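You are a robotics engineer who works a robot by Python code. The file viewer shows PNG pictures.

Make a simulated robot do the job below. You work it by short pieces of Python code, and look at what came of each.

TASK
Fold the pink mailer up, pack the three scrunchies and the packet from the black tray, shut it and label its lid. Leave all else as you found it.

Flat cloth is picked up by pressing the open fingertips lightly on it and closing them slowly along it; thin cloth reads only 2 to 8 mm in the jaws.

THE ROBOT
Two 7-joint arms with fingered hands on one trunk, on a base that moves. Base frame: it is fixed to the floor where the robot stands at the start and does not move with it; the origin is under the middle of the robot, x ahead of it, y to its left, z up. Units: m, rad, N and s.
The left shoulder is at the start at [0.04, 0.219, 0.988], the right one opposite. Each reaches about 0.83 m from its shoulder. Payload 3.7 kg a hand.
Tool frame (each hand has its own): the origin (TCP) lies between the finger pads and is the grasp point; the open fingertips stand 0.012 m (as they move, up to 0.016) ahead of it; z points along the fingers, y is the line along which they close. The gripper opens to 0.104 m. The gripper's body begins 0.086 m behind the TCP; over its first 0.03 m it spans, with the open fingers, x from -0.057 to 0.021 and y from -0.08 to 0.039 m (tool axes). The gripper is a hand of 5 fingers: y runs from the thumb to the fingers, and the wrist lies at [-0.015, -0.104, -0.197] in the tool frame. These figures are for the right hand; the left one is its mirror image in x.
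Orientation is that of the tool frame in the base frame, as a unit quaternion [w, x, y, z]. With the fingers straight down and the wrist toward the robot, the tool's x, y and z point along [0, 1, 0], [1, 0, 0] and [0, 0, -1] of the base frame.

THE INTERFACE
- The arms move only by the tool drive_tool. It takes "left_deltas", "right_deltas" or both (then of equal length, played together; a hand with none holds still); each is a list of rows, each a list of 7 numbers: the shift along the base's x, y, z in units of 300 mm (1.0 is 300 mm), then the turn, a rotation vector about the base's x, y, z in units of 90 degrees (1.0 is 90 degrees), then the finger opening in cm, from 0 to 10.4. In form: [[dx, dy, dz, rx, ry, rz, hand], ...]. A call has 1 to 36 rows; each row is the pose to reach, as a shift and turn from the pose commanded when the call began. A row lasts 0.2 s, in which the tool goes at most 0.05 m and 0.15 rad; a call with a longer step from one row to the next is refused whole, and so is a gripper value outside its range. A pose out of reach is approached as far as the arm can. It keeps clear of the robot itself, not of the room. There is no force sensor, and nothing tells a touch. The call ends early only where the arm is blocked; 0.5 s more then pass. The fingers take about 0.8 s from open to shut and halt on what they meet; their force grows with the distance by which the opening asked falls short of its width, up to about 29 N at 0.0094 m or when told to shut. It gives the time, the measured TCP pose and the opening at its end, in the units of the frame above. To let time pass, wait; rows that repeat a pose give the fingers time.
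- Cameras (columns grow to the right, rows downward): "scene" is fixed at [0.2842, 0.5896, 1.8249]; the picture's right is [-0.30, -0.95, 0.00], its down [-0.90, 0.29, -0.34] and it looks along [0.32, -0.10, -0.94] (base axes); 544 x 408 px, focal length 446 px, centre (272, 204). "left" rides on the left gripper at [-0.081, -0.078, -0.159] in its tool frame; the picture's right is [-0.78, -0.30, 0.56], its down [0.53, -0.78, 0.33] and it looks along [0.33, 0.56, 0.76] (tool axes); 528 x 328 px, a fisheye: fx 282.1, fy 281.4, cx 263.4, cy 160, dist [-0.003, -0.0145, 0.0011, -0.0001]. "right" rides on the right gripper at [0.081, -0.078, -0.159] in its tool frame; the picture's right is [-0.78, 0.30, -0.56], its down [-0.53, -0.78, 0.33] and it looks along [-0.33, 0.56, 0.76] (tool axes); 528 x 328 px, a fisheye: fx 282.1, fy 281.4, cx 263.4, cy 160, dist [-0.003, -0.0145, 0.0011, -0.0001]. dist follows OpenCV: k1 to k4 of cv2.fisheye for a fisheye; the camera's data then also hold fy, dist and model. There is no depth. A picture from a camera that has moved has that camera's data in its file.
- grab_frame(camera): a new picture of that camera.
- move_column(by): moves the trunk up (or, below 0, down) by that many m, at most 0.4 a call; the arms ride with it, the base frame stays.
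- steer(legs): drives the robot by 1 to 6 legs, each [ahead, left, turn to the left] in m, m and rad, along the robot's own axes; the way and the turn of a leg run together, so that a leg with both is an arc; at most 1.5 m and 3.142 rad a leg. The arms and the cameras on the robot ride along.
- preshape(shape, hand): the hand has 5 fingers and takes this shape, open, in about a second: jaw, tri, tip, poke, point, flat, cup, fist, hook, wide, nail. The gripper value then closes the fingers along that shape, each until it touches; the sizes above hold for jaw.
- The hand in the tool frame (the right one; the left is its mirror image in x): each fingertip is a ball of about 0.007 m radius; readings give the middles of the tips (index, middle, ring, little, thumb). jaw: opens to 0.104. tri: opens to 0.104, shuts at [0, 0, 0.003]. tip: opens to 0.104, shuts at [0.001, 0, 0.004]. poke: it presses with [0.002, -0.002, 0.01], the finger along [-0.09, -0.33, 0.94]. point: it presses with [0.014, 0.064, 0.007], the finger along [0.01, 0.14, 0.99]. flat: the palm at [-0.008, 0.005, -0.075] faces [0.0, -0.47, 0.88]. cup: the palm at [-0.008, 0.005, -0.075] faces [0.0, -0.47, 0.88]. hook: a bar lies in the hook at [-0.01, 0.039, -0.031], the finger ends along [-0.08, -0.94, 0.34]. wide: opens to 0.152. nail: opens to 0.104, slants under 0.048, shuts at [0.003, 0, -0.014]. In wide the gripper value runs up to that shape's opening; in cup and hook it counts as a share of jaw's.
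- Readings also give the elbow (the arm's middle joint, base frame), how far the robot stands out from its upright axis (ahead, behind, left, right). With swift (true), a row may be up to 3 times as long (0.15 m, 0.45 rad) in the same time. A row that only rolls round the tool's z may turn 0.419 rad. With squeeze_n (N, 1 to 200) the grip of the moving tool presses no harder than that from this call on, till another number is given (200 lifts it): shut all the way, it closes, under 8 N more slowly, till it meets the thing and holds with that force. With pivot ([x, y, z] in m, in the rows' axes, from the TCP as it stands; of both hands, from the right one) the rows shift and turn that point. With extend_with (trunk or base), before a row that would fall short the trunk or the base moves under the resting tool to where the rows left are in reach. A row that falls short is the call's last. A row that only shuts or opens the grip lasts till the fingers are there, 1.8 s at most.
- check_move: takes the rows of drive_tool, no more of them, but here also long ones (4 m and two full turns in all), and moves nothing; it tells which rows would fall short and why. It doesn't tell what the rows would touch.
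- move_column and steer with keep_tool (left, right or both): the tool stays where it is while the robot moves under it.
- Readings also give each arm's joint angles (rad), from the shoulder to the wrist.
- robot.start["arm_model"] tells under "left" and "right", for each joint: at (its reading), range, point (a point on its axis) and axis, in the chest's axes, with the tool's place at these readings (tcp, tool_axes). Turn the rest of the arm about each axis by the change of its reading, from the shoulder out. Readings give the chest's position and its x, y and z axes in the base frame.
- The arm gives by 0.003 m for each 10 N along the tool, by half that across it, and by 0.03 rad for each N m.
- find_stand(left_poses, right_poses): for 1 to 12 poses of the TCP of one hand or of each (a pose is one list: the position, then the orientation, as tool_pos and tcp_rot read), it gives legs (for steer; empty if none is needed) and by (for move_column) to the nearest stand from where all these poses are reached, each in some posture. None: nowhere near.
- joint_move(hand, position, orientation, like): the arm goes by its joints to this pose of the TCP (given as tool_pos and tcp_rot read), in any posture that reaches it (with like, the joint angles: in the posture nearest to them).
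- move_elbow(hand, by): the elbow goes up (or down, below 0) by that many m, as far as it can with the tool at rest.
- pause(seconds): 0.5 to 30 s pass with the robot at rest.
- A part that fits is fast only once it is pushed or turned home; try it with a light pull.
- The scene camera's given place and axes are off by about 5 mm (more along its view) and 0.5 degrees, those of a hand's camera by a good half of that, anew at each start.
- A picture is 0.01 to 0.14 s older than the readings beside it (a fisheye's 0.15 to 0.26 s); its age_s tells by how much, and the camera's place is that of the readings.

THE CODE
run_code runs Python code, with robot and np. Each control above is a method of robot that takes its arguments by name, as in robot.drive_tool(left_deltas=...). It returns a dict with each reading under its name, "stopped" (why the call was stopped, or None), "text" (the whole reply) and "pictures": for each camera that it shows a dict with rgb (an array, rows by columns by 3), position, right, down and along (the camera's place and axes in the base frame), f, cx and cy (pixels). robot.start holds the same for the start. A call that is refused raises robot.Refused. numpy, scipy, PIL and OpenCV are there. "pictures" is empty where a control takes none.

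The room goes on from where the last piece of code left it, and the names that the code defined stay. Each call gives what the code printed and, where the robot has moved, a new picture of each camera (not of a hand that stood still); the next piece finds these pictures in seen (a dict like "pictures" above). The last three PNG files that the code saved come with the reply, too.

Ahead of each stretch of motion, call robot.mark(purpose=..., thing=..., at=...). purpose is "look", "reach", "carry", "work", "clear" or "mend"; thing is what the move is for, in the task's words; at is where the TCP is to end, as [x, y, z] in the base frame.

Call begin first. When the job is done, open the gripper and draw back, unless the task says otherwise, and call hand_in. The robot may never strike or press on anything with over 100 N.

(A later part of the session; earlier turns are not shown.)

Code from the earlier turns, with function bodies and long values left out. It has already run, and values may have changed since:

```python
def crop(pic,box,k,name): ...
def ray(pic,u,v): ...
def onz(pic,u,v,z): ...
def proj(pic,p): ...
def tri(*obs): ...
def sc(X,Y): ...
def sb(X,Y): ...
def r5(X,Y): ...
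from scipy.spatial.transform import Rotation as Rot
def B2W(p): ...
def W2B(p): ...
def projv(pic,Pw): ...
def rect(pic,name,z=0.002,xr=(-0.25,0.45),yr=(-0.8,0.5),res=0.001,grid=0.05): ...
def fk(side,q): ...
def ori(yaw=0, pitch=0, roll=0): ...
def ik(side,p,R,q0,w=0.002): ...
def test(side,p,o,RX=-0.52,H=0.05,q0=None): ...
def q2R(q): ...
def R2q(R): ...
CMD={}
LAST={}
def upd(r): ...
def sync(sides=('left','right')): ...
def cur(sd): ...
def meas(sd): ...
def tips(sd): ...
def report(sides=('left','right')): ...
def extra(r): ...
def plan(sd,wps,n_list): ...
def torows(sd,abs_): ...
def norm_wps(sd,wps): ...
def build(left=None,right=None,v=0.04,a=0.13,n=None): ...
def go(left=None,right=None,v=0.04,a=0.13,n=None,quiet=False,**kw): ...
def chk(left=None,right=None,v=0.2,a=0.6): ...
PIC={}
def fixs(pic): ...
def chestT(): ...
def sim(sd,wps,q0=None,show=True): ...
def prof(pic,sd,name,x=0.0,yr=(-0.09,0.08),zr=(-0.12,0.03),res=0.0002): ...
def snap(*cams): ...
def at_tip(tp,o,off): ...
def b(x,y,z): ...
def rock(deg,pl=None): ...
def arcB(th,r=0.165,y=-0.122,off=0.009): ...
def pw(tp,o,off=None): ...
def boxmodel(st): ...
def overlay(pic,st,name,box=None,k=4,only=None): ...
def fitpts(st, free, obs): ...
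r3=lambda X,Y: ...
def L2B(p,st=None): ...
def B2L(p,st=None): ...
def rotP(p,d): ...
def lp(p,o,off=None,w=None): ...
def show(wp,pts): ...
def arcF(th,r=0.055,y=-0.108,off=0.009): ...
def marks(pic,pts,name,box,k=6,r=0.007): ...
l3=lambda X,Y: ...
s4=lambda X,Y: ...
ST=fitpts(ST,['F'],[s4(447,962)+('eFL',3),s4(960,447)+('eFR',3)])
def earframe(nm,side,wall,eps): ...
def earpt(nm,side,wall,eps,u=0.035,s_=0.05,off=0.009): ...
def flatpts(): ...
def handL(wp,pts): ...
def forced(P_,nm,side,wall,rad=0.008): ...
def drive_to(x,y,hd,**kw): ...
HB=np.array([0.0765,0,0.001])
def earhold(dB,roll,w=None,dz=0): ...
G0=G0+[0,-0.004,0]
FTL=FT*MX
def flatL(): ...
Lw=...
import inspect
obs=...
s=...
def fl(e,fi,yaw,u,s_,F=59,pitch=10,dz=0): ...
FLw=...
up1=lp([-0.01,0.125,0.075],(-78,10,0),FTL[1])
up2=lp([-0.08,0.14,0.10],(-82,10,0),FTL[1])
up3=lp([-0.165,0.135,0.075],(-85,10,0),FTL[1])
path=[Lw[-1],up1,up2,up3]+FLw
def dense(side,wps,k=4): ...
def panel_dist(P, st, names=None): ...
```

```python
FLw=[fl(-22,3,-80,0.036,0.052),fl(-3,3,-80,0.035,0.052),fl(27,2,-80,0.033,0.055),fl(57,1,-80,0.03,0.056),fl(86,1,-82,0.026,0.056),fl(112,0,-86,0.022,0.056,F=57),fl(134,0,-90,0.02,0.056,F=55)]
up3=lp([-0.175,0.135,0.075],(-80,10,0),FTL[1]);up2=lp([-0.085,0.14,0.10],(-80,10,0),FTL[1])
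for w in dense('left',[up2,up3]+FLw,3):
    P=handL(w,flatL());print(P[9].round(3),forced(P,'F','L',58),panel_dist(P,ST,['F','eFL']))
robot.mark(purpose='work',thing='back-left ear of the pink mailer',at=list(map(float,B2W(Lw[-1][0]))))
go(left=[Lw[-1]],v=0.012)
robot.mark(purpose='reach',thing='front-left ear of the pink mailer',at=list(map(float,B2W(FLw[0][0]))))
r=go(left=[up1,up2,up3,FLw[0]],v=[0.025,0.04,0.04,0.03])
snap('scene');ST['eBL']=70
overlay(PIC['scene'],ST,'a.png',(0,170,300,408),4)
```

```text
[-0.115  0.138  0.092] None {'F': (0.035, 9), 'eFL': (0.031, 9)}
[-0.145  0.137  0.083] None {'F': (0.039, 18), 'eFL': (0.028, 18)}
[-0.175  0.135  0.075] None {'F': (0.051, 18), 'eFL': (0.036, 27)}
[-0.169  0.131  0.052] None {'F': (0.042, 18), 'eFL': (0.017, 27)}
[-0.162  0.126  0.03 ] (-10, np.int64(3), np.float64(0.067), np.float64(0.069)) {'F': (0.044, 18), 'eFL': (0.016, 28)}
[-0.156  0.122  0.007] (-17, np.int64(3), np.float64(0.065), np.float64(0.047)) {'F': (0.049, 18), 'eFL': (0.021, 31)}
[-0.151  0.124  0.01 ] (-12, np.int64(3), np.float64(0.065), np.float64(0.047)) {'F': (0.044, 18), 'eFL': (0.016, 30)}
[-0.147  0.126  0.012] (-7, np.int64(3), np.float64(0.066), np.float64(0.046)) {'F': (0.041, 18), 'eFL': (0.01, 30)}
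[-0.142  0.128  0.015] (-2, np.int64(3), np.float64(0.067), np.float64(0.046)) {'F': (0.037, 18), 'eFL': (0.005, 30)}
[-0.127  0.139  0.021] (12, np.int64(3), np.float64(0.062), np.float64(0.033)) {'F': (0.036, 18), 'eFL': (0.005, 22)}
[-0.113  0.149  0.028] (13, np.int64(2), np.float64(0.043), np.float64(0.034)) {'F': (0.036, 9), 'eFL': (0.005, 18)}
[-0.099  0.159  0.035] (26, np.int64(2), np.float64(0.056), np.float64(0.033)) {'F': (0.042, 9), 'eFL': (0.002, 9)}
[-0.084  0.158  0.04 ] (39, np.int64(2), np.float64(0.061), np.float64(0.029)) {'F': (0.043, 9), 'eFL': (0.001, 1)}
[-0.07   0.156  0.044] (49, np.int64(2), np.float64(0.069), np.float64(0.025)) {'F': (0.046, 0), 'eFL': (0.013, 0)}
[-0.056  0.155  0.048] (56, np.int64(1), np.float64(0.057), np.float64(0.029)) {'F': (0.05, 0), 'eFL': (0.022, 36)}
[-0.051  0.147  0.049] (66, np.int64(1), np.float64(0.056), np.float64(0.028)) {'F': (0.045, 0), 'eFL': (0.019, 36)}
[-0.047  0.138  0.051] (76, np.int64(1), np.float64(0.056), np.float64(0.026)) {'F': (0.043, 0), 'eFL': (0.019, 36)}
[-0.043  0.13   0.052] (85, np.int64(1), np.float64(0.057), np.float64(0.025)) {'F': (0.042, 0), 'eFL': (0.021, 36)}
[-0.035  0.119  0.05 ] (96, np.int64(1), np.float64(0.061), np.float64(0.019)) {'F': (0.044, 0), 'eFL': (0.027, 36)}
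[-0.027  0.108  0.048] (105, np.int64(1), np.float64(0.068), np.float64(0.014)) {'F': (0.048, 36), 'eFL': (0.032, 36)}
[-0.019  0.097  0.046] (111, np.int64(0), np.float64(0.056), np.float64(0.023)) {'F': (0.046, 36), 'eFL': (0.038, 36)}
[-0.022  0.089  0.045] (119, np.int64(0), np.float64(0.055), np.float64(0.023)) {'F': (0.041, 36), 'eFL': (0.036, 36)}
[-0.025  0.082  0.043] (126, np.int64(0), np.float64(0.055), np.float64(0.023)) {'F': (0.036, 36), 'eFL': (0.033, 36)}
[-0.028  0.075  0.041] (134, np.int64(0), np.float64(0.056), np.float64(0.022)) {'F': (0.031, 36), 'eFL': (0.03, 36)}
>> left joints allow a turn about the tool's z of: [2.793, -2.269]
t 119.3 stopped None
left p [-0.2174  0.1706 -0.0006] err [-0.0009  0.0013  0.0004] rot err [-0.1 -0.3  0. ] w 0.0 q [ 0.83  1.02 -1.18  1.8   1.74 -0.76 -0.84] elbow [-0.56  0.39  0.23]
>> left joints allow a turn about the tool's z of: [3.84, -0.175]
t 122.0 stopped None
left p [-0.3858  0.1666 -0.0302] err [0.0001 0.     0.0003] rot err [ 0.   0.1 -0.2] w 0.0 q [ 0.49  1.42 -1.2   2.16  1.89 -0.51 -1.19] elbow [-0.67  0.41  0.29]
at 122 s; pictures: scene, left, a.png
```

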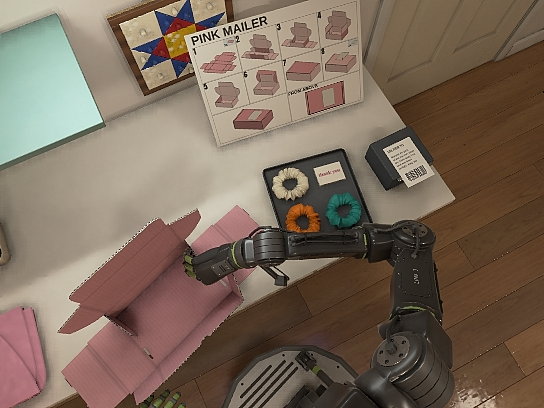

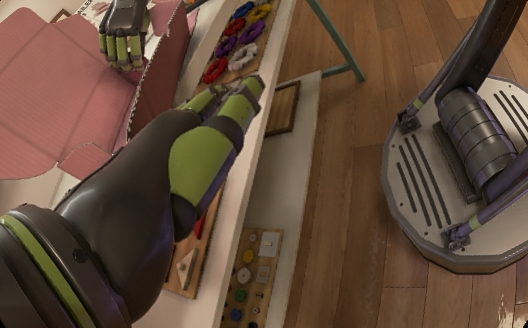

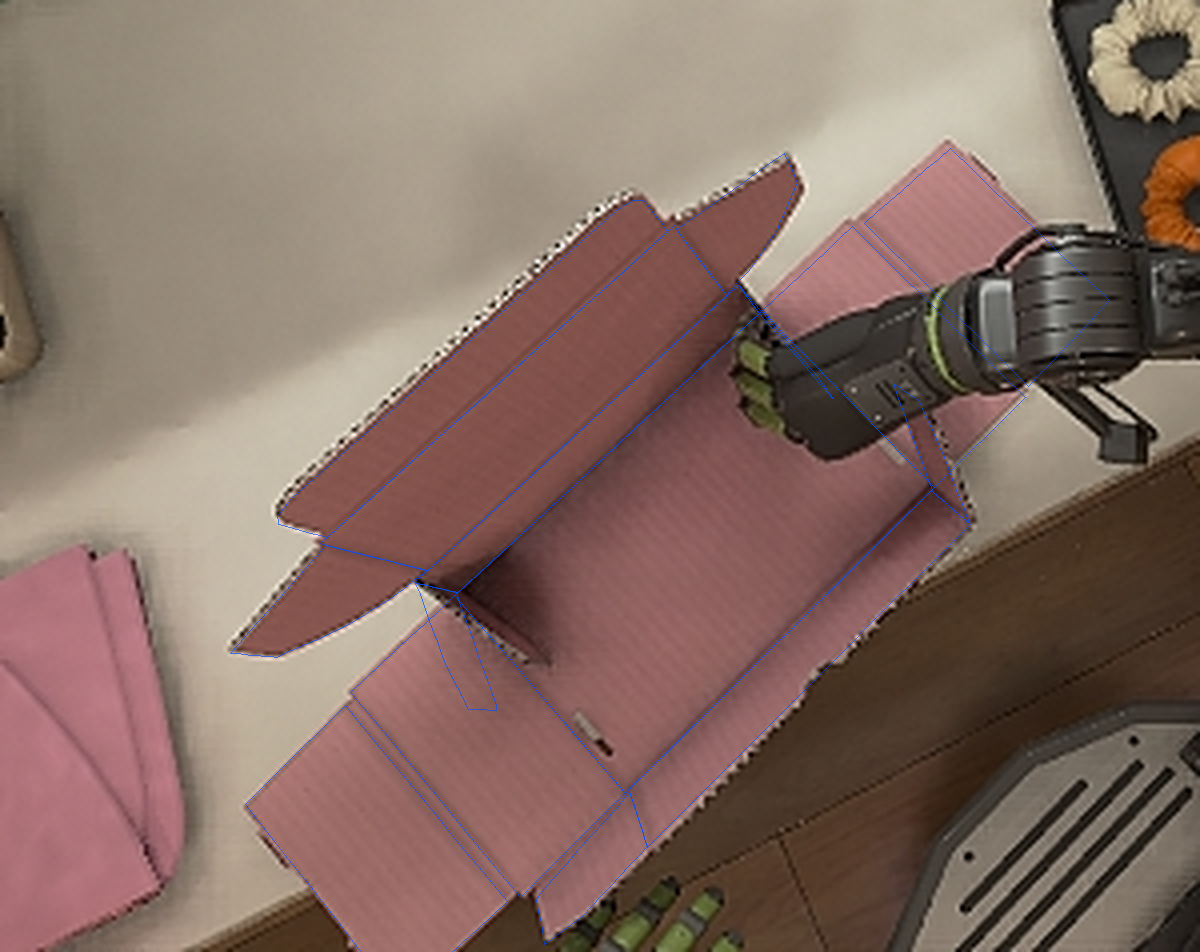

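```python
ST['eBL']=102
robot.mark(purpose='work',thing='front-left ear of the pink mailer',at=list(map(float,B2W(FLw[-1][0]))))
r=go(left=FLw[1:-1],v=0.02)
snap('scene');ST['eFL']=112
overlay(PIC['scene'],ST,'a.png',(0,170,300,408),4)
overlay(PIC['left'],ST,'b.png',None,2)
```

```text
>> left joints allow a turn about the tool's z of: [2.443, -0.524]
t 124.9 stopped None
left p [-0.2402  0.199   0.0095] err [-0.0011  0.0073  0.0008] rot err [-1.4 -1.5  1.5] w 0.0 q [ 0.82  1.07 -1.12  1.73  1.98 -0.92 -1.2 ] elbow [-0.57  0.4   0.24]
at 125 s; pictures: scene, right, left, a.png, b.png
```

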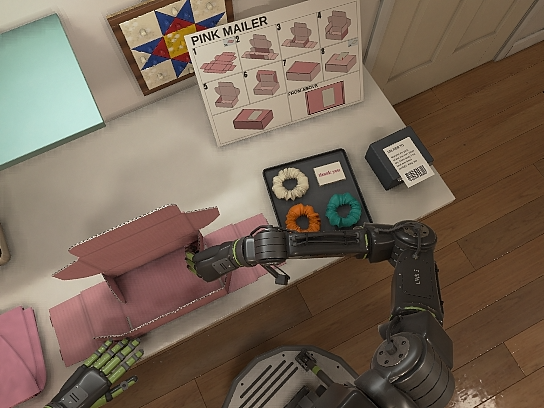

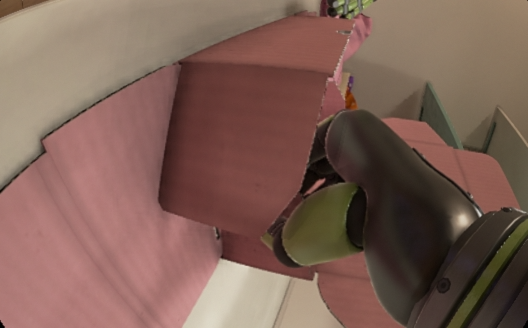

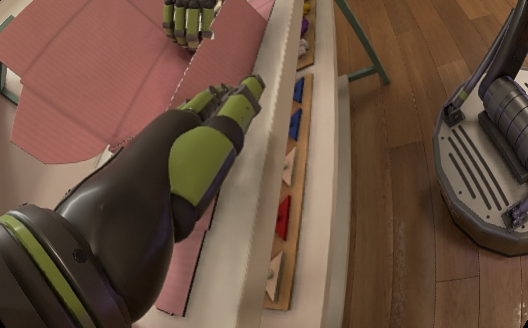

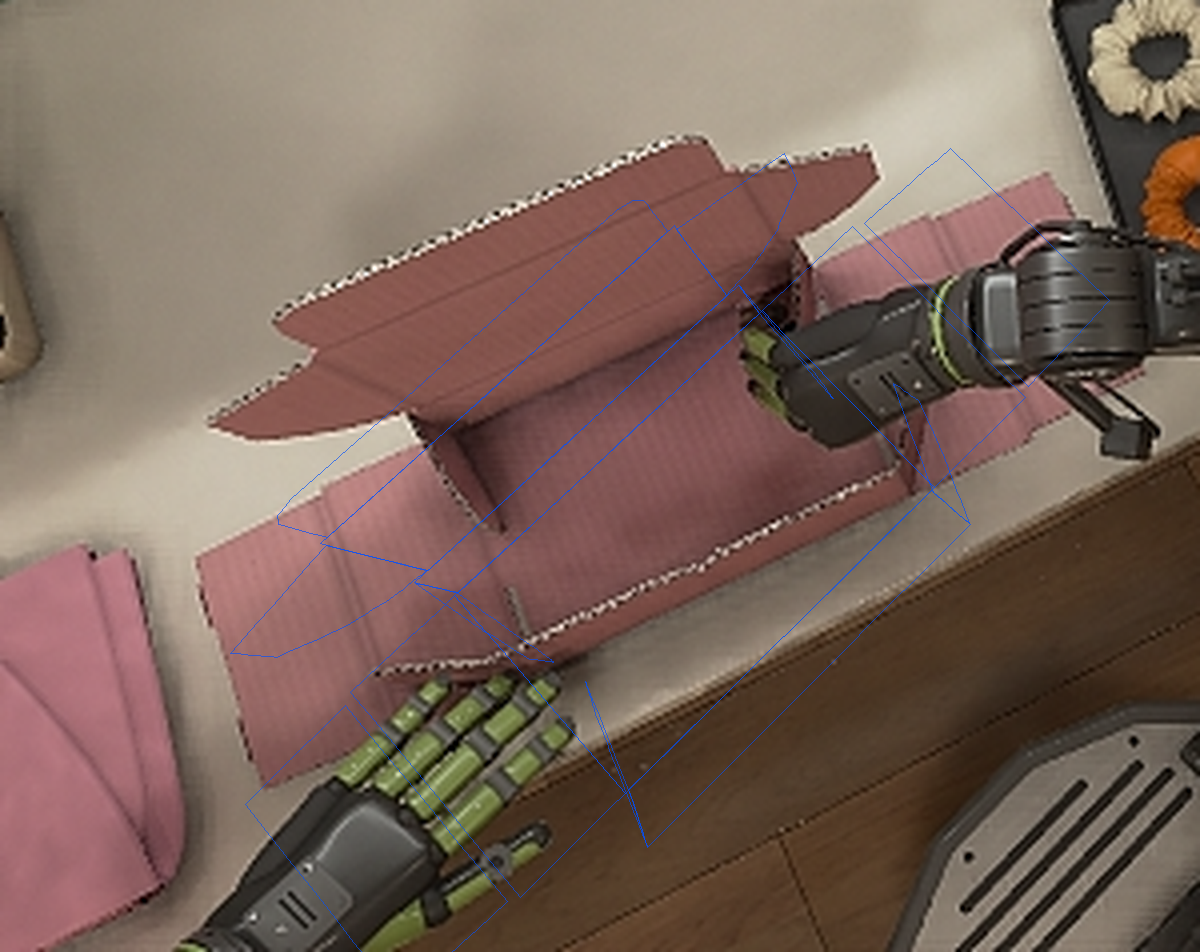

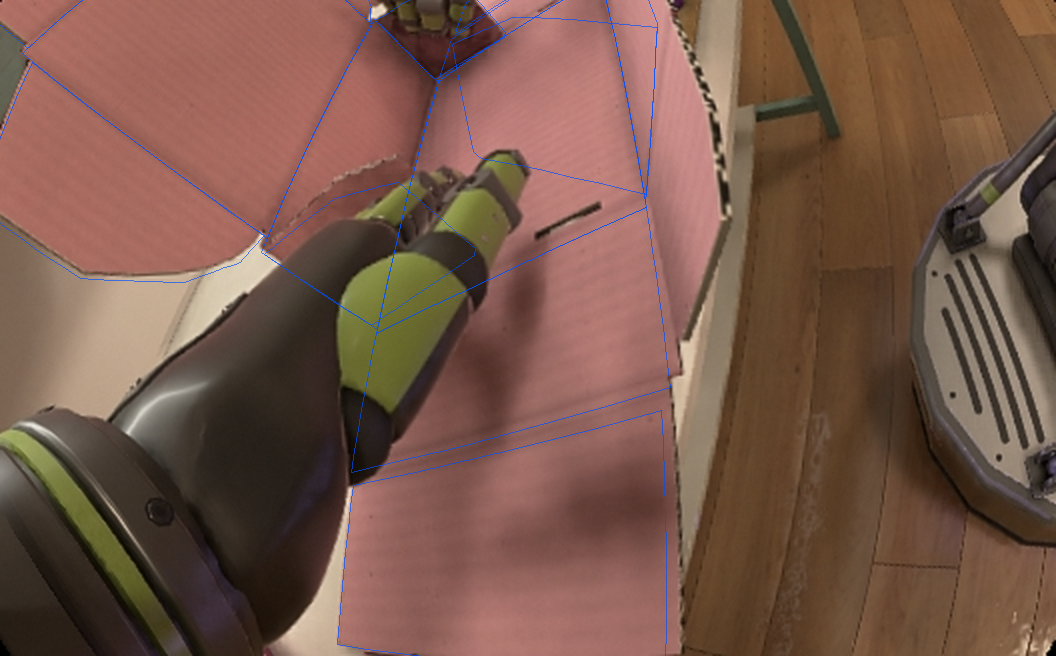

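```python
snap('scene','left','right')
crop(PIC['scene'],(40,290,180,400),8,'a.png')
crop(PIC['left'],(60,0,340,328),3,'b.png')
crop(PIC['right'],(0,0,400,328),3,'c.png')
report()
print(B2L(tips('left')).round(3), tips('left').round(3))
print(LAST['left_fingertips'],LAST['right_fingertips'])
```

```text
t 124.9 stopped None
left p [-0.2402  0.199   0.0095] err [-0.0011  0.0073  0.0008] rot err [-1.4 -1.5  1.5] w 0.0 q [ 0.82  1.07 -1.12  1.73  1.98 -0.92 -1.2 ] elbow [-0.57  0.4   0.24]
right p [-0.0718 -0.0929  0.0341] err [ 0.0072 -0.0051  0.0046] rot err [-0.3 -1.1 -1.1] w 0.0073 q [ 0.5   0.84 -0.81  2.03  0.85 -0.74 -0.93] elbow [-0.29 -0.49  0.16]
[[-0.04   0.114  0.054]
 [-0.015  0.105  0.05 ]
 [ 0.004  0.119  0.048]
 [ 0.024  0.142  0.06 ]
 [-0.072  0.155  0.066]] [[-0.216  0.113  0.054]
 [-0.189  0.112  0.05 ]
 [-0.176  0.132  0.048]
 [-0.164  0.159  0.06 ]
 [-0.26   0.141  0.066]]
[[-0.0124, 0.0958, -0.0254], [0.0115, 0.1062, -0.0192], [0.0314, 0.0933, -0.0189], [0.0538, 0.076, -0.0354], [-0.0405, 0.0555, -0.0469]] [[0.0032, 0.0097, 0.0029], [-0.0095, 0.0055, -0.0004], [-0.027, 0.0036, -0.0007], [-0.0427, 0.0075, -0.0133], [0.0033, -0.0065, -0.0001]]
at 125 s; pictures: a.png, b.png, c.png
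```

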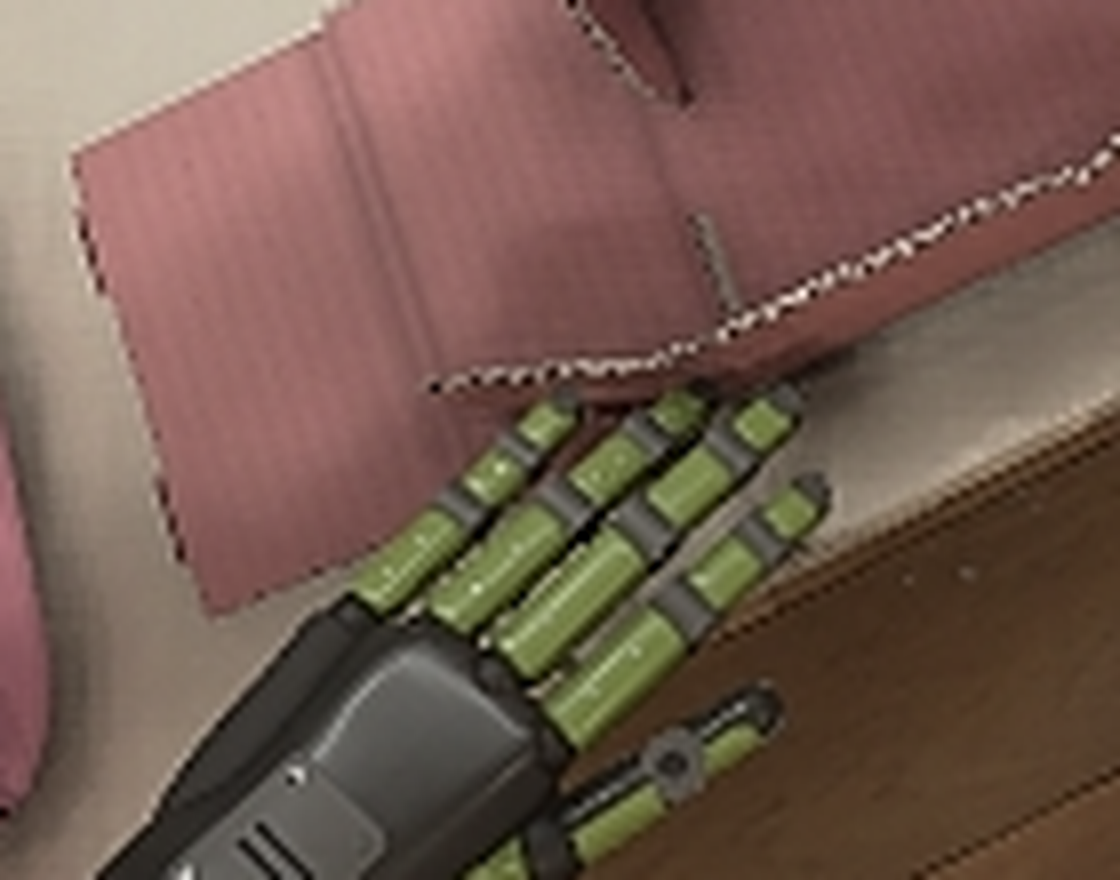

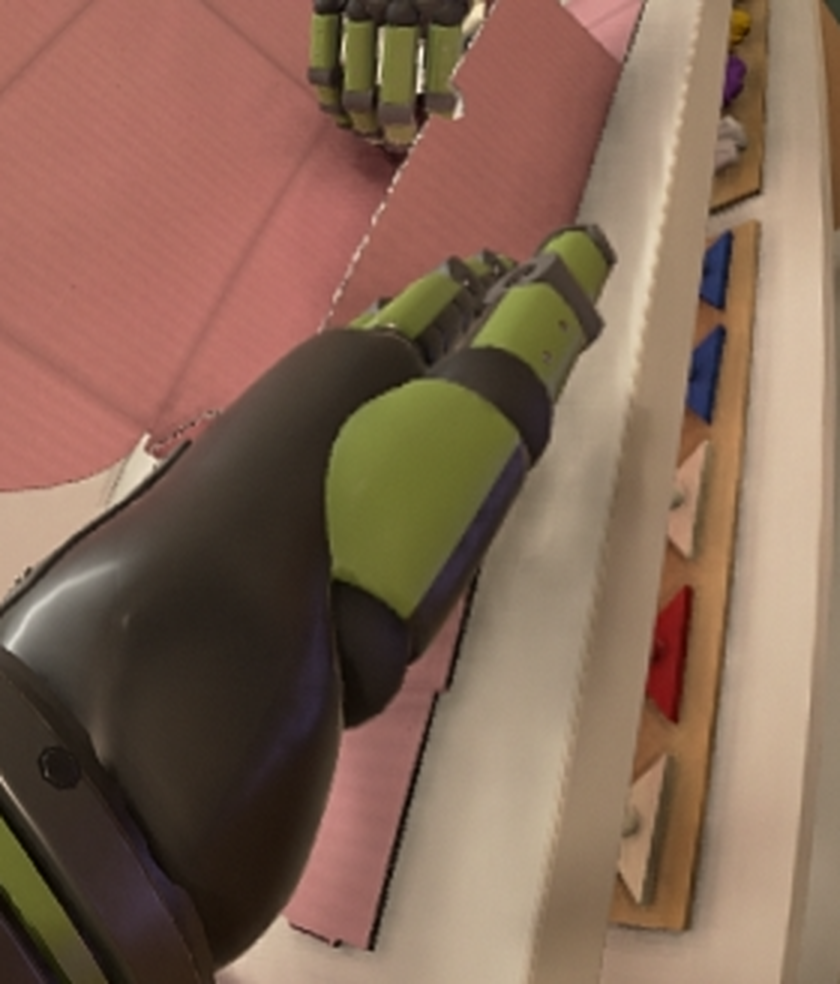

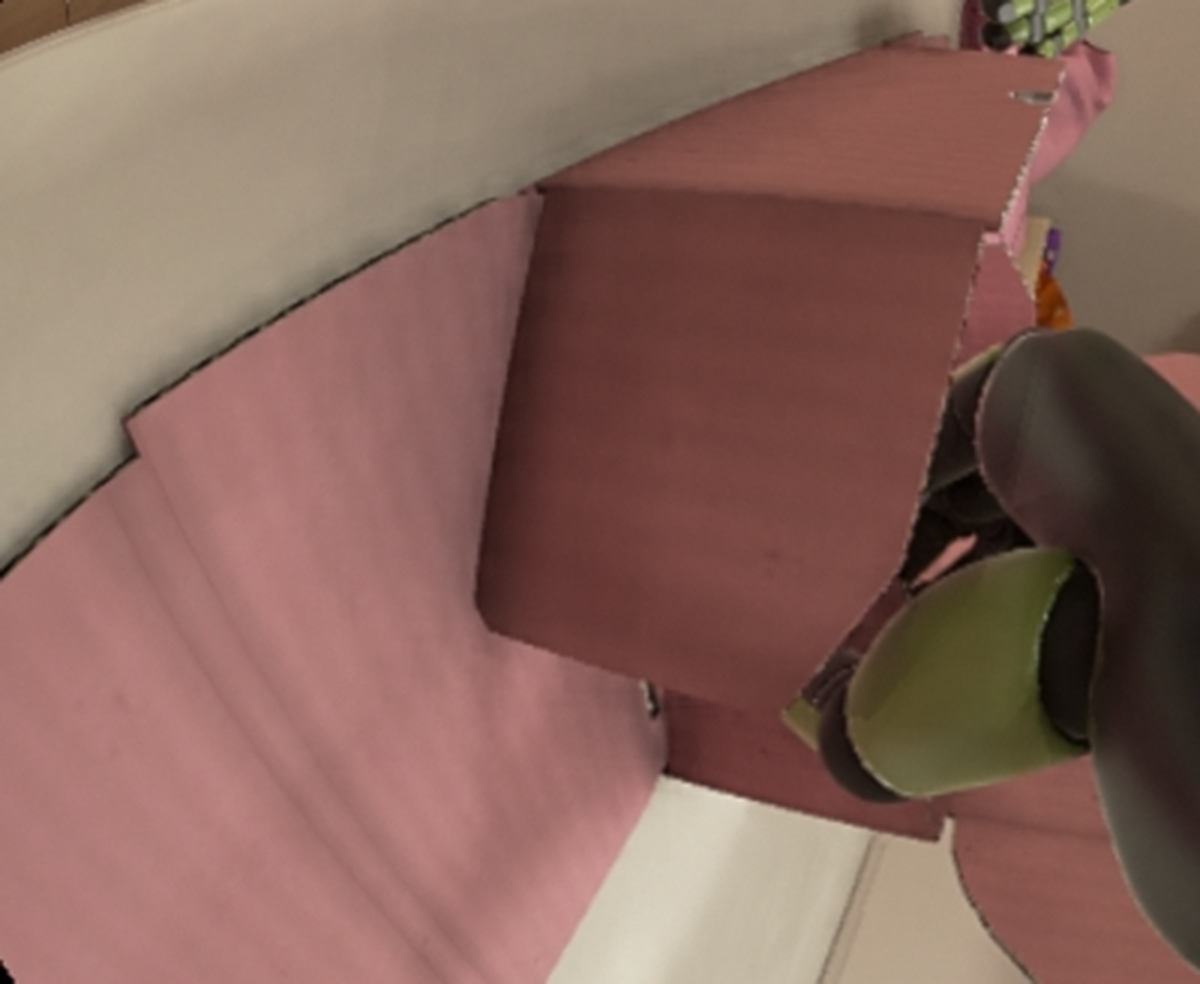

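```python
ST0=dict(ST)
ST.update(F=90,eFL=10,yaw=-2,x=-0.1,y=0.02)
S=lambda X,Y:(PIC['scene'],X/4,170+Y/4)
obs=[(*S(197,557),'iL',2),(*S(265,787),'iL',3),(*S(1047,172),'iR',2),(*S(405,413),'B',2),(*S(797,240),'B',3),(*S(210,427),'dL',4),(*S(868,148),'dR',4),(*S(378,672),'eFL',3),(*S(502,530),'eBL',2)]
ST=fitpts(ST,['x','y','yaw','B','eFL','eBL'],obs)
overlay(PIC['scene'],ST,'a.png',(0,170,300,408),4)
overlay(PIC['right'],ST,'b.png',None,2)
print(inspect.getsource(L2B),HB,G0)
```

```text
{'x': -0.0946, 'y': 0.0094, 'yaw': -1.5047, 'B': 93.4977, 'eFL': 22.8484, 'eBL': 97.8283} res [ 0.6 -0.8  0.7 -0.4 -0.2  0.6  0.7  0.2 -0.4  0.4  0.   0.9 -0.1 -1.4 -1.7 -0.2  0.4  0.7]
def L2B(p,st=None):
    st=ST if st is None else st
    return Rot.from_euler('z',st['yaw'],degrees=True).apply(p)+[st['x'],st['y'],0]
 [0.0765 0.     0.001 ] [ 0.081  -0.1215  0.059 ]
at 125 s; pictures: a.png, b.png
```

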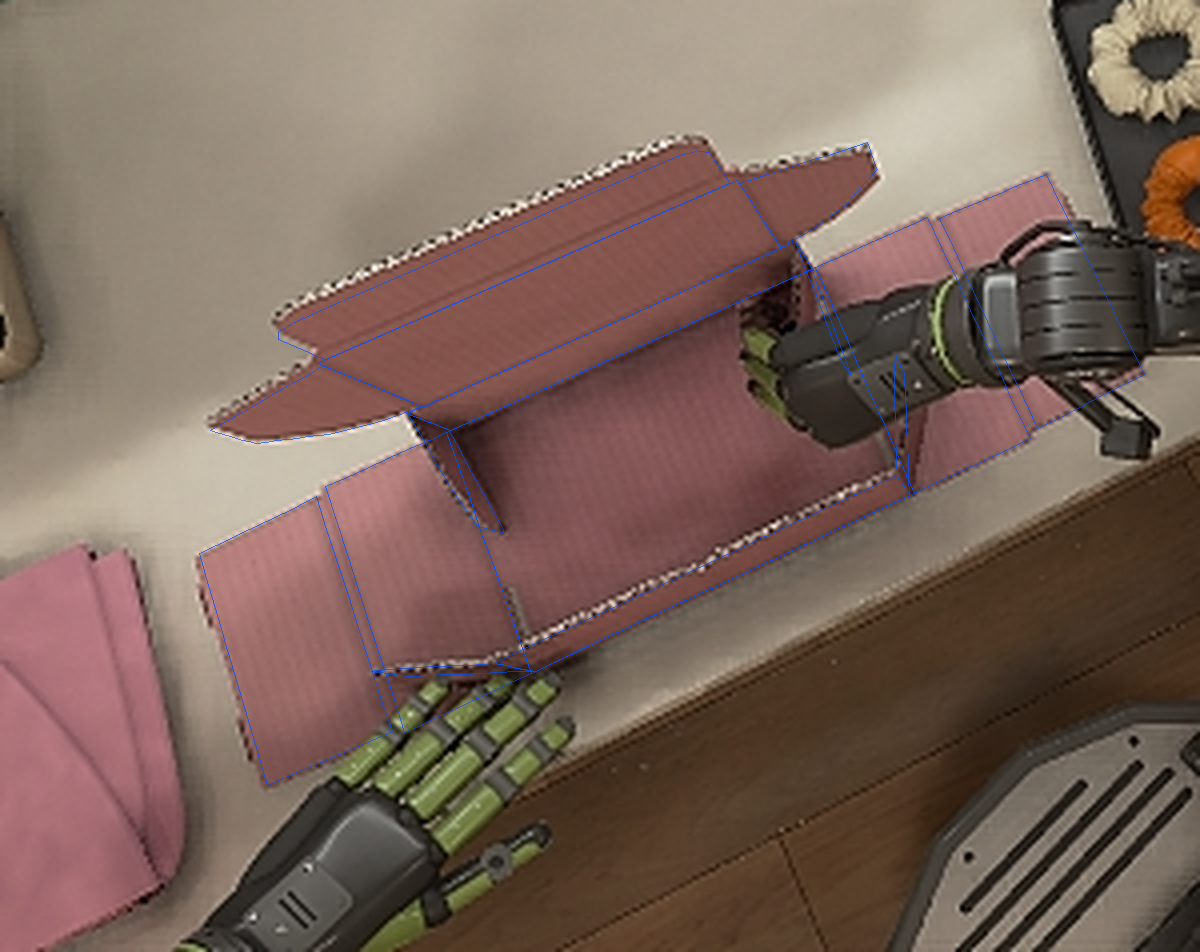

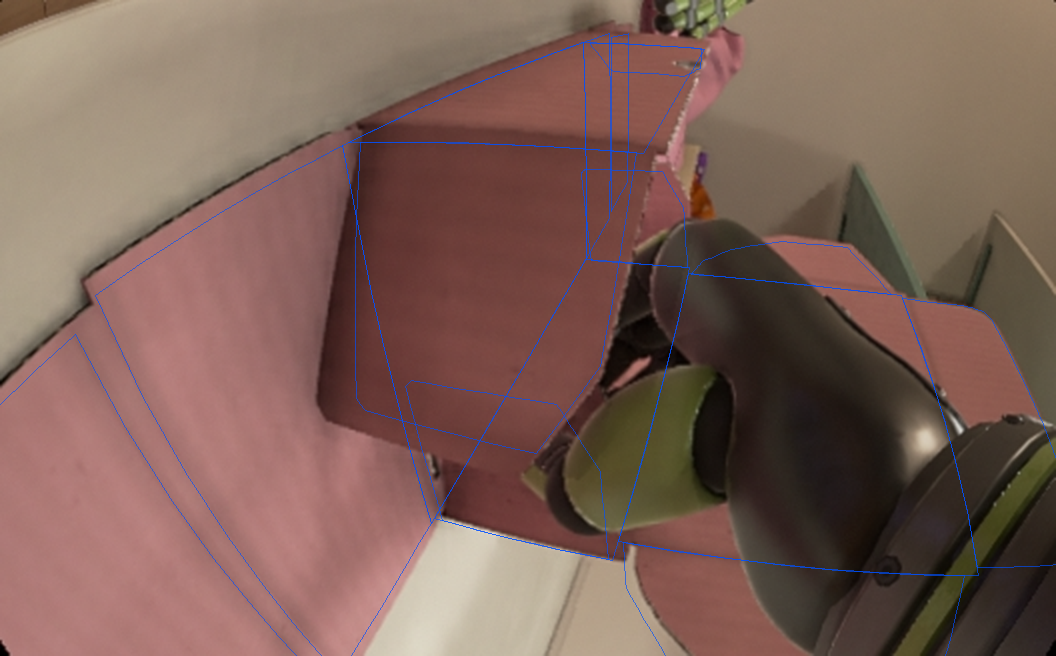

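```python
def RL(st=None): return Rot.from_euler('z',(ST if st is None else st)['yaw'],degrees=True).as_matrix()
def eargrip(nm,side,wall,eps,u=0.052,s_=0.045,w=None,st=None,sg=1):
    h,r,d,m=earframe(nm,side,wall,eps);y=m*sg;z=-r;R=np.c_[np.cross(y,z),y,z]
    p=h+r*u+d*s_-y*0.003
    return (L2B(p,st),RL(st)@R,w)
seq=[eargrip('F','L',58,10,u=0.11),eargrip('F','L',58,10)]+[eargrip('F','L',65,e) for e in (40,70,100,128)]
sim('left',seq)
print(robot.start['arm_model']['left'] if 0 else [j['range'] for j in robot.start['arm_model']['left']['joints']] if 'joints' in robot.start['arm_model']['left'] else robot.start['arm_model']['left'].keys())
```

```text
left [-0.221  0.175  0.097] [ 1.42  1.25 -2.02  2.38  2.81  0.73 -1.54] e 0.0004 elb [-0.59  0.42  0.32] wr [-0.41  0.21  0.21]
left [-0.19   0.174  0.048] [ 1.29  1.11 -1.99  2.2   2.67  0.72 -1.41] e 0.0 elb [-0.55  0.41  0.3 ] wr [-0.38  0.21  0.16]
left [-0.165  0.165  0.059] [ 1.8   0.94 -2.38  2.02  2.8   0.23 -1.57] e 0.0 elb [-0.49  0.4   0.38] wr [-0.31  0.25  0.21]
left [-0.152  0.146  0.066] [ 1.86  0.81 -2.36  1.85  2.68 -0.19 -1.72] e 0.0 elb [-0.46  0.38  0.4 ] wr [-0.25  0.25  0.24]
left [-0.149  0.123  0.067] [ 1.88  0.64 -2.32  1.7   2.58 -0.54 -1.92] e 0.0 elb [-0.42  0.35  0.42] wr [-0.2   0.22  0.26]
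left [-0.157  0.103  0.064] [ 1.9   0.46 -2.31  1.63  2.47 -0.78 -2.11] e 0.0 elb [-0.38  0.31  0.43] wr [-0.17  0.18  0.27]
dict_keys(['at', 'range', 'point', 'axis', 'slides', 'tcp', 'tool_axes'])
at 125 s; pictures: none, as the robot has not moved
```

```python
print(robot.start['arm_model']['left']['range']);print(robot.start['arm_model']['right']['range'])
def eargrip(nm,side,wall,eps,u=0.052,s_=0.045,w=None,st=None,sg=1,tilt=0,lean=0,back=0):
    h,r,d,m=earframe(nm,side,wall,eps);y=m*sg;z=-r;R=np.c_[np.cross(y,z),y,z]
    R=R@Rot.from_euler('y',tilt,degrees=True).as_matrix()@Rot.from_euler('x',lean,degrees=True).as_matrix()
    p=h+r*u+d*s_-y*0.003-R[:,2]*back
    return (L2B(p,st),RL(st)@R,w)
for Fw in (65,85):
  print(Fw)
  seq=[eargrip('F','L',58,10,u=0.11),eargrip('F','L',58,10)]+[eargrip('F','L',Fw,e) for e in (40,70,100,128)]
  sim('left',seq)
back1=(cur('left')[0]+[-0.045,0.025,0.02],None,None)
chk(left=[back1]+seq)
```

```text
[[-1.15192, 2.96706], [-0.40143, 2.56563], [-2.56563, 2.56563], [0.03491, 2.51327], [-2.86234, 2.86234], [-2.00713, 2.00713], [-3.00197, 3.00197]]
[[-1.15192, 2.96706], [-0.40143, 2.56563], [-2.56563, 2.56563], [0.03491, 2.51327], [-2.86234, 2.86234], [-2.00713, 2.00713], [-3.00197, 3.00197]]
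65
left [-0.221  0.175  0.097] [ 1.42  1.25 -2.02  2.38  2.81  0.73 -1.54] e 0.0004 elb [-0.59  0.42  0.32] wr [-0.41  0.21  0.21]
left [-0.19   0.174  0.048] [ 1.29  1.11 -1.99  2.2   2.67  0.72 -1.41] e 0.0 elb [-0.55  0.41  0.3 ] wr [-0.38  0.21  0.16]
left [-0.165  0.165  0.059] [ 1.8   0.94 -2.38  2.02  2.8   0.23 -1.57] e 0.0 elb [-0.49  0.4   0.38] wr [-0.31  0.25  0.21]
left [-0.152  0.146  0.066] [ 1.86  0.81 -2.36  1.85  2.68 -0.19 -1.72] e 0.0 elb [-0.46  0.38  0.4 ] wr [-0.25  0.25  0.24]
left [-0.149  0.123  0.067] [ 1.88  0.64 -2.32  1.7   2.58 -0.54 -1.92] e 0.0 elb [-0.42  0.35  0.42] wr [-0.2   0.22  0.26]
left [-0.157  0.103  0.064] [ 1.9   0.46 -2.31  1.63  2.47 -0.78 -2.11] e 0.0 elb [-0.38  0.31  0.43] wr [-0.17  0.18  0.27]
85
left [-0.221  0.175  0.097] [ 1.42  1.25 -2.02  2.38  2.81  0.73 -1.54] e 0.0004 elb [-0.59  0.42  0.32] wr [-0.41  0.21  0.21]
left [-0.19   0.174  0.048] [ 1.29  1.11 -1.99  2.2   2.67  0.72 -1.41] e 0.0 elb [-0.55  0.41  0.3 ] wr [-0.38  0.21  0.16]
left [-0.145  0.164  0.055] [ 1.97  0.65 -2.52  1.78  2.2  -0.15 -0.54] e 0.0003 elb [-0.43  0.35  0.44] wr [-0.23  0.25  0.25]
left [-0.131  0.146  0.056] [ 1.72  0.65 -2.12  1.51  2.41 -0.67 -1.25] e 0.0001 elb [-0.41  0.35  0.38] wr [-0.17  0.25  0.25]
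left [-0.128  0.122  0.057] [ 1.64  0.48 -2.01  1.25  2.46 -1.08 -1.69] e 0.0 elb [-0.37  0.31  0.36] wr [-0.11  0.22  0.26]
left [-0.136  0.102  0.056] [ 1.62  0.31 -2.    1.1   2.41 -1.38 -2.02] e 0.0 elb [-0.34  0.27  0.35] wr [-0.08  0.17  0.26]
every row is in reach
left fingertips at the last pose, as now bent (base frame): [[0.411, 0.782, 0.833], [0.426, 0.762, 0.828], [0.45, 0.763, 0.831], [0.477, 0.766, 0.85], [0.404, 0.831, 0.855]]
at 125 s; pictures: scene
```

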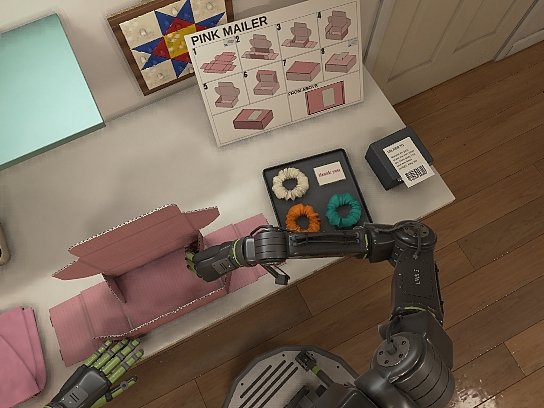

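```python
def simd(sd,wps,k=6,q0=None,every=None):
    c0=cur(sd);W=[(c0[0],c0[1],None)]+[(w[0] if w[0] is not None else None,w[1],None) for w in wps]
    for i in range(1,len(W)):
        W[i]=(W[i][0] if W[i][0] is not None else W[i-1][0],W[i][1] if W[i][1] is not None else W[i-1][1],None)
    D=dense(sd,W,k);q=q0
    for i,w in enumerate(D):
        q=sim(sd,[(w[0],w[1],None)],q0=q,show=((i+1)%(every or k)==0))
    return q
for Fw,e0 in ((75,15),(85,20)):
  print(Fw)
  seq=[back1,eargrip('F','L',Fw,e0,back=0.06),eargrip('F','L',Fw,e0)]+[eargrip('F','L',Fw,e) for e in (40,70,100,128)]
  simd('left',seq)
```

```text
75
left [-0.284  0.217  0.029] [ 0.8   1.22 -1.1   1.84  2.04 -0.96 -1.23] e 0.0 elb [-0.6   0.41  0.27] wr [-0.32  0.35  0.2 ]
left [-0.187  0.173  0.111] [ 0.82  1.06 -0.97  2.22  0.77 -0.94  0.54] e 0.0 elb [-0.56  0.4   0.24] wr [-0.33  0.22  0.28]
left [-0.172  0.173  0.053] [ 0.72  0.99 -1.02  2.1   0.63 -0.82  0.53] e 0.0 elb [-0.56  0.38  0.21] wr [-0.32  0.22  0.22]
left [-0.155  0.164  0.058] [ 0.93  0.96 -1.16  1.92  1.19 -0.71 -0.21] e 0.0 elb [-0.53  0.39  0.24] wr [-0.27  0.25  0.23]
left [-0.141  0.146  0.062] [ 1.04  0.81 -1.16  1.69  1.63 -0.96 -0.97] e 0.0 elb [-0.48  0.37  0.24] wr [-0.21  0.25  0.25]
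left [-0.138  0.123  0.063] [ 1.15  0.63 -1.2   1.5   1.76 -1.28 -1.44] e 0.0 elb [-0.42  0.34  0.25] wr [-0.15  0.22  0.26]
left [-0.146  0.102  0.061] [ 1.23  0.48 -1.28  1.39  1.76 -1.53 -1.78] e 0.0 elb [-0.38  0.31  0.26] wr [-0.12  0.17  0.27]
85
left [-0.284  0.217  0.029] [ 0.8   1.22 -1.1   1.84  2.04 -0.96 -1.23] e 0.0 elb [-0.6   0.41  0.27] wr [-0.32  0.35  0.2 ]
left [-0.164  0.172  0.114] [ 1.07  0.95 -1.11  2.03  1.07 -1.05  0.34] e 0.0 elb [-0.51  0.39  0.26] wr [-0.27  0.22  0.3 ]
left [-0.159  0.171  0.054] [ 0.96  0.92 -1.16  1.95  0.96 -0.92  0.33] e 0.0 elb [-0.51  0.38  0.24] wr [-0.27  0.22  0.24]
left [-0.145  0.164  0.055] [ 1.03  0.86 -1.18  1.78  1.33 -0.9  -0.24] e 0.0 elb [-0.49  0.38  0.24] wr [-0.23  0.25  0.25]
left [-0.131  0.146  0.056] [ 1.1   0.69 -1.16  1.51  1.68 -1.14 -0.95] e 0.0 elb [-0.44  0.35  0.24] wr [-0.17  0.25  0.25]
left [-0.128  0.122  0.057] [ 1.18  0.49 -1.19  1.25  1.8  -1.45 -1.45] e 0.0 elb [-0.39  0.31  0.25] wr [-0.11  0.22  0.26]
left [-0.136  0.102  0.056] [ 1.25  0.33 -1.26  1.09  1.8  -1.7  -1.83] e 0.0 elb [-0.35  0.27  0.26] wr [-0.08  0.17  0.26]
at 125 s; pictures: none, as the robot has not moved
```

```python
pre=eargrip('F','L',68,10,back=0.062)
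pre=(pre[0]+[-0.008,0,0],pre[1],None)
robot.mark(purpose='mend',thing='front-left ear of the pink mailer',at=list(map(float,B2W(pre[0]))))
b1=(cur('left')[0]+[-0.03,0.02,0.012],None,None)
b2=(cur('left')[0]+[-0.045,0.02,0.06],ori(-58,12,0),None)
r=go(left=[b1,b2,pre],v=[0.02,0.04,0.04])
r=robot.preshape(shape='jaw',hand='left');upd(r);CMD['left'][2]=10.4
snap('scene','left','right');report()
ST.update(F=58,eFL=10)
overlay(PIC['scene'],ST,'a.png',(0,170,300,408),4)
overlay(PIC['left'],ST,'b.png',None,2)
overlay(PIC['right'],ST,'c.png',None,2)
```

```text
>> left joints allow a turn about the tool's z of: [4.538, -1.222]
t 128.3 stopped None
left p [-0.2119  0.1729  0.1084] err [ 0.0011 -0.0013 -0.0001] rot err [0.2 0.3 0.1] w 0.0 q [ 0.74  1.17 -1.03  2.37  0.45 -0.86  0.84] elbow [-0.6   0.4   0.25]
t 129.2 stopped None
left p [-0.212   0.173   0.1079] err [ 0.001  -0.0012 -0.0006] rot err [ 0.1  0.2 -0.1] w 0.0993 q [ 0.74  1.17 -1.03  2.37  0.45 -0.85  0.84] elbow [-0.6   0.4   0.25]
right p [-0.0771 -0.0889  0.0347] err [ 0.0018 -0.0011  0.0052] rot err [ 0.4 -0.4 -0. ] w 0.0052 q [ 0.51  0.84 -0.81  2.04  0.88 -0.74 -0.94] elbow [-0.29 -0.5   0.16]
at 129 s; pictures: scene, right, left, a.png, b.png, c.png
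```

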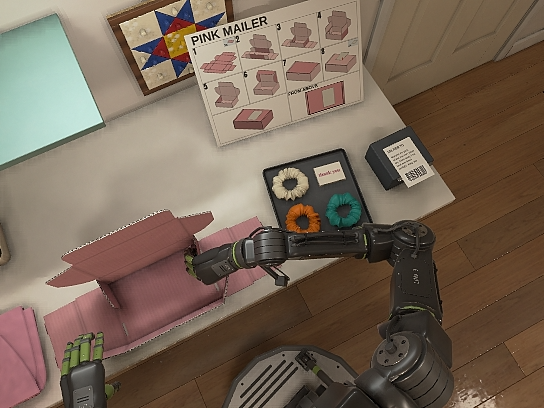

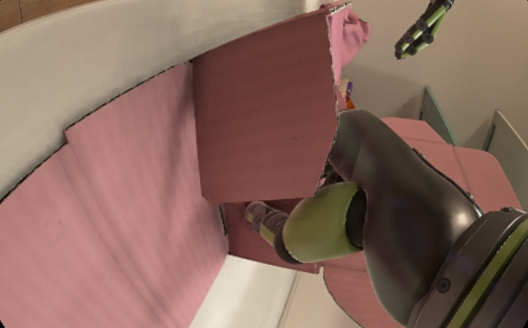

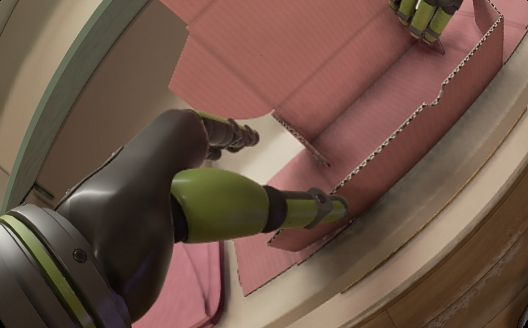

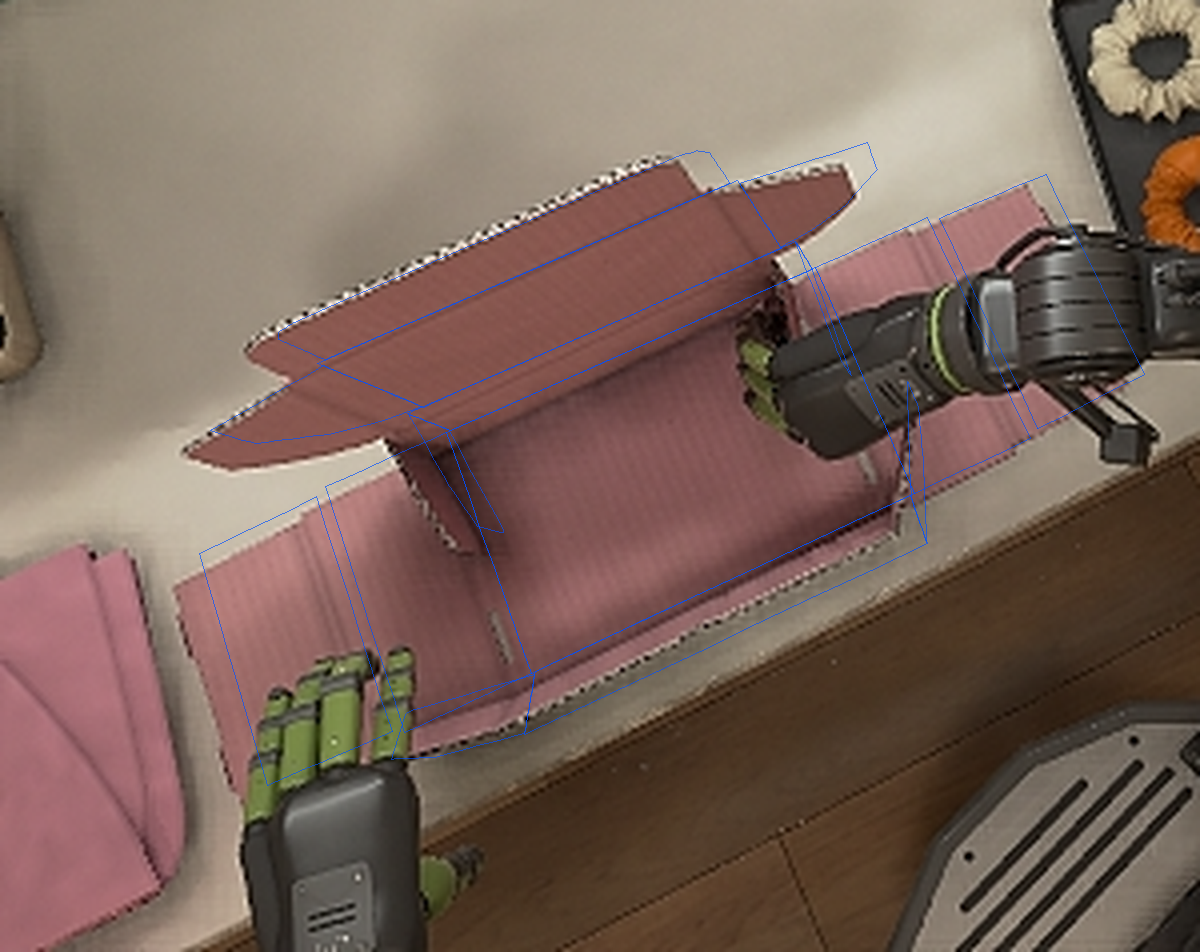

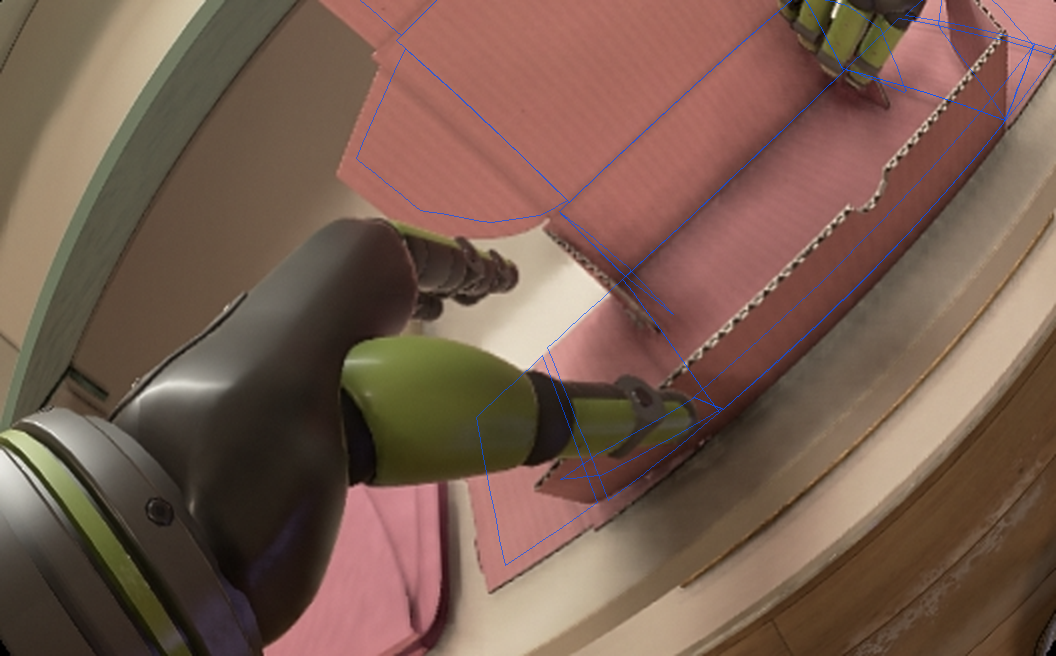

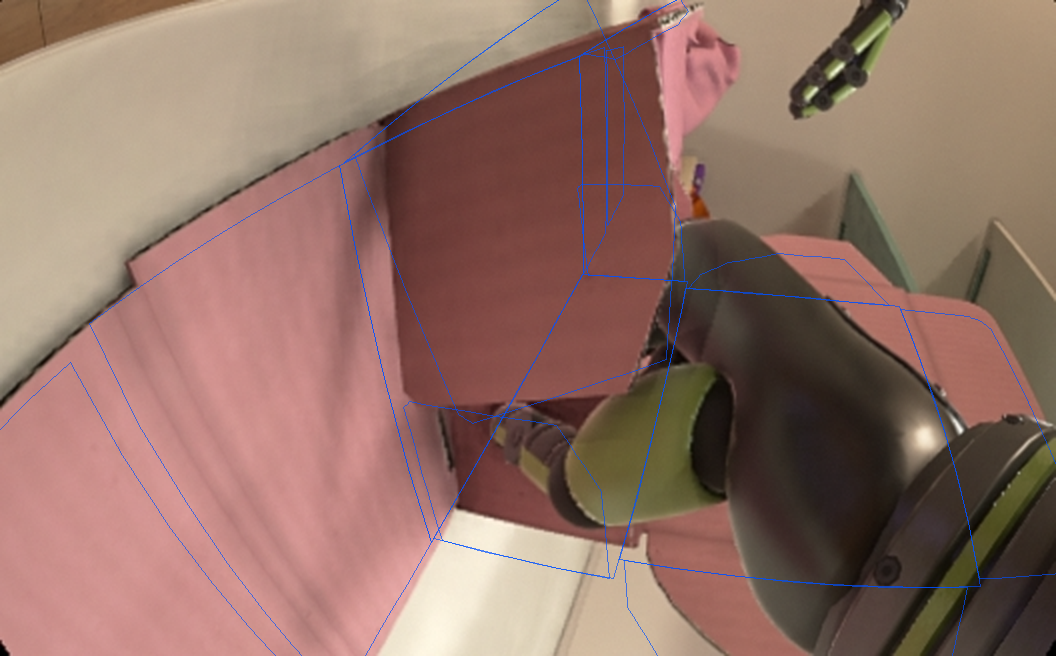

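```python
S=lambda X,Y:(PIC['scene'],X/4,170+Y/4)
Lc=lambda X,Y:(PIC['left'],X/2-0.5,Y/2-0.5)
Rc_=lambda X,Y:(PIC['right'],X/2-0.5,Y/2-0.5)
obs=[(*S(175,588),'iL',2),(*S(1028,183),'iR',2),(*S(383,440),'B',2),(*S(775,255),'B',3),(*S(182,453),'dL',4),(*S(845,165),'dR',4),(*S(895,533),'F',3),(*S(476,554),'eBL',2),
(*Lc(490,593),'iL',3),(*Lc(1003,32),'F',3),(*Lc(538,488),'eFL',3),(*Lc(547,228),'B',2),(*Lc(338,175),'dL',4),(*Lc(888,105),'eBR',1),(*Rc_(130,263),'oR',3),(*Rc_(458,508),'base',1),(*Rc_(632,394),'eFR',3)]
ST=fitpts(ST,['x','y','yaw','B','F','eFL','eBL','eBR','eFR'],obs)
overlay(PIC['left'],ST,'b.png',None,2)
overlay(PIC['right'],ST,'c.png',None,2)
print(B2L(tips('right')).round(3))
```

```text
{'x': -0.101, 'y': 0.0229, 'yaw': -0.5734, 'B': 92.2871, 'F': 73.0106, 'eFL': 7.9465, 'eBL': 94.4296, 'eBR': 98.3239, 'eFR': 67.0147} res [ 1.4 -1.4 -0.3  1.   1.  -0.9 -0.2  0.5  0.6  0.1 -0.8 -2.9  0.5 -0.9  0.8  1.5  2.  -1.6 -1.5  2.1 -0.8  0.3 -0.6  1.5  0.8  1.8  1.9  2.2  1.3
  3.4 -6.9  1.  -5.4 -5.8]
[[ 0.022 -0.103  0.029]
 [ 0.031 -0.105  0.042]
 [ 0.042 -0.103  0.054]
 [ 0.043 -0.098  0.074]
 [ 0.024 -0.115  0.033]]
at 129 s; pictures: b.png, c.png
```

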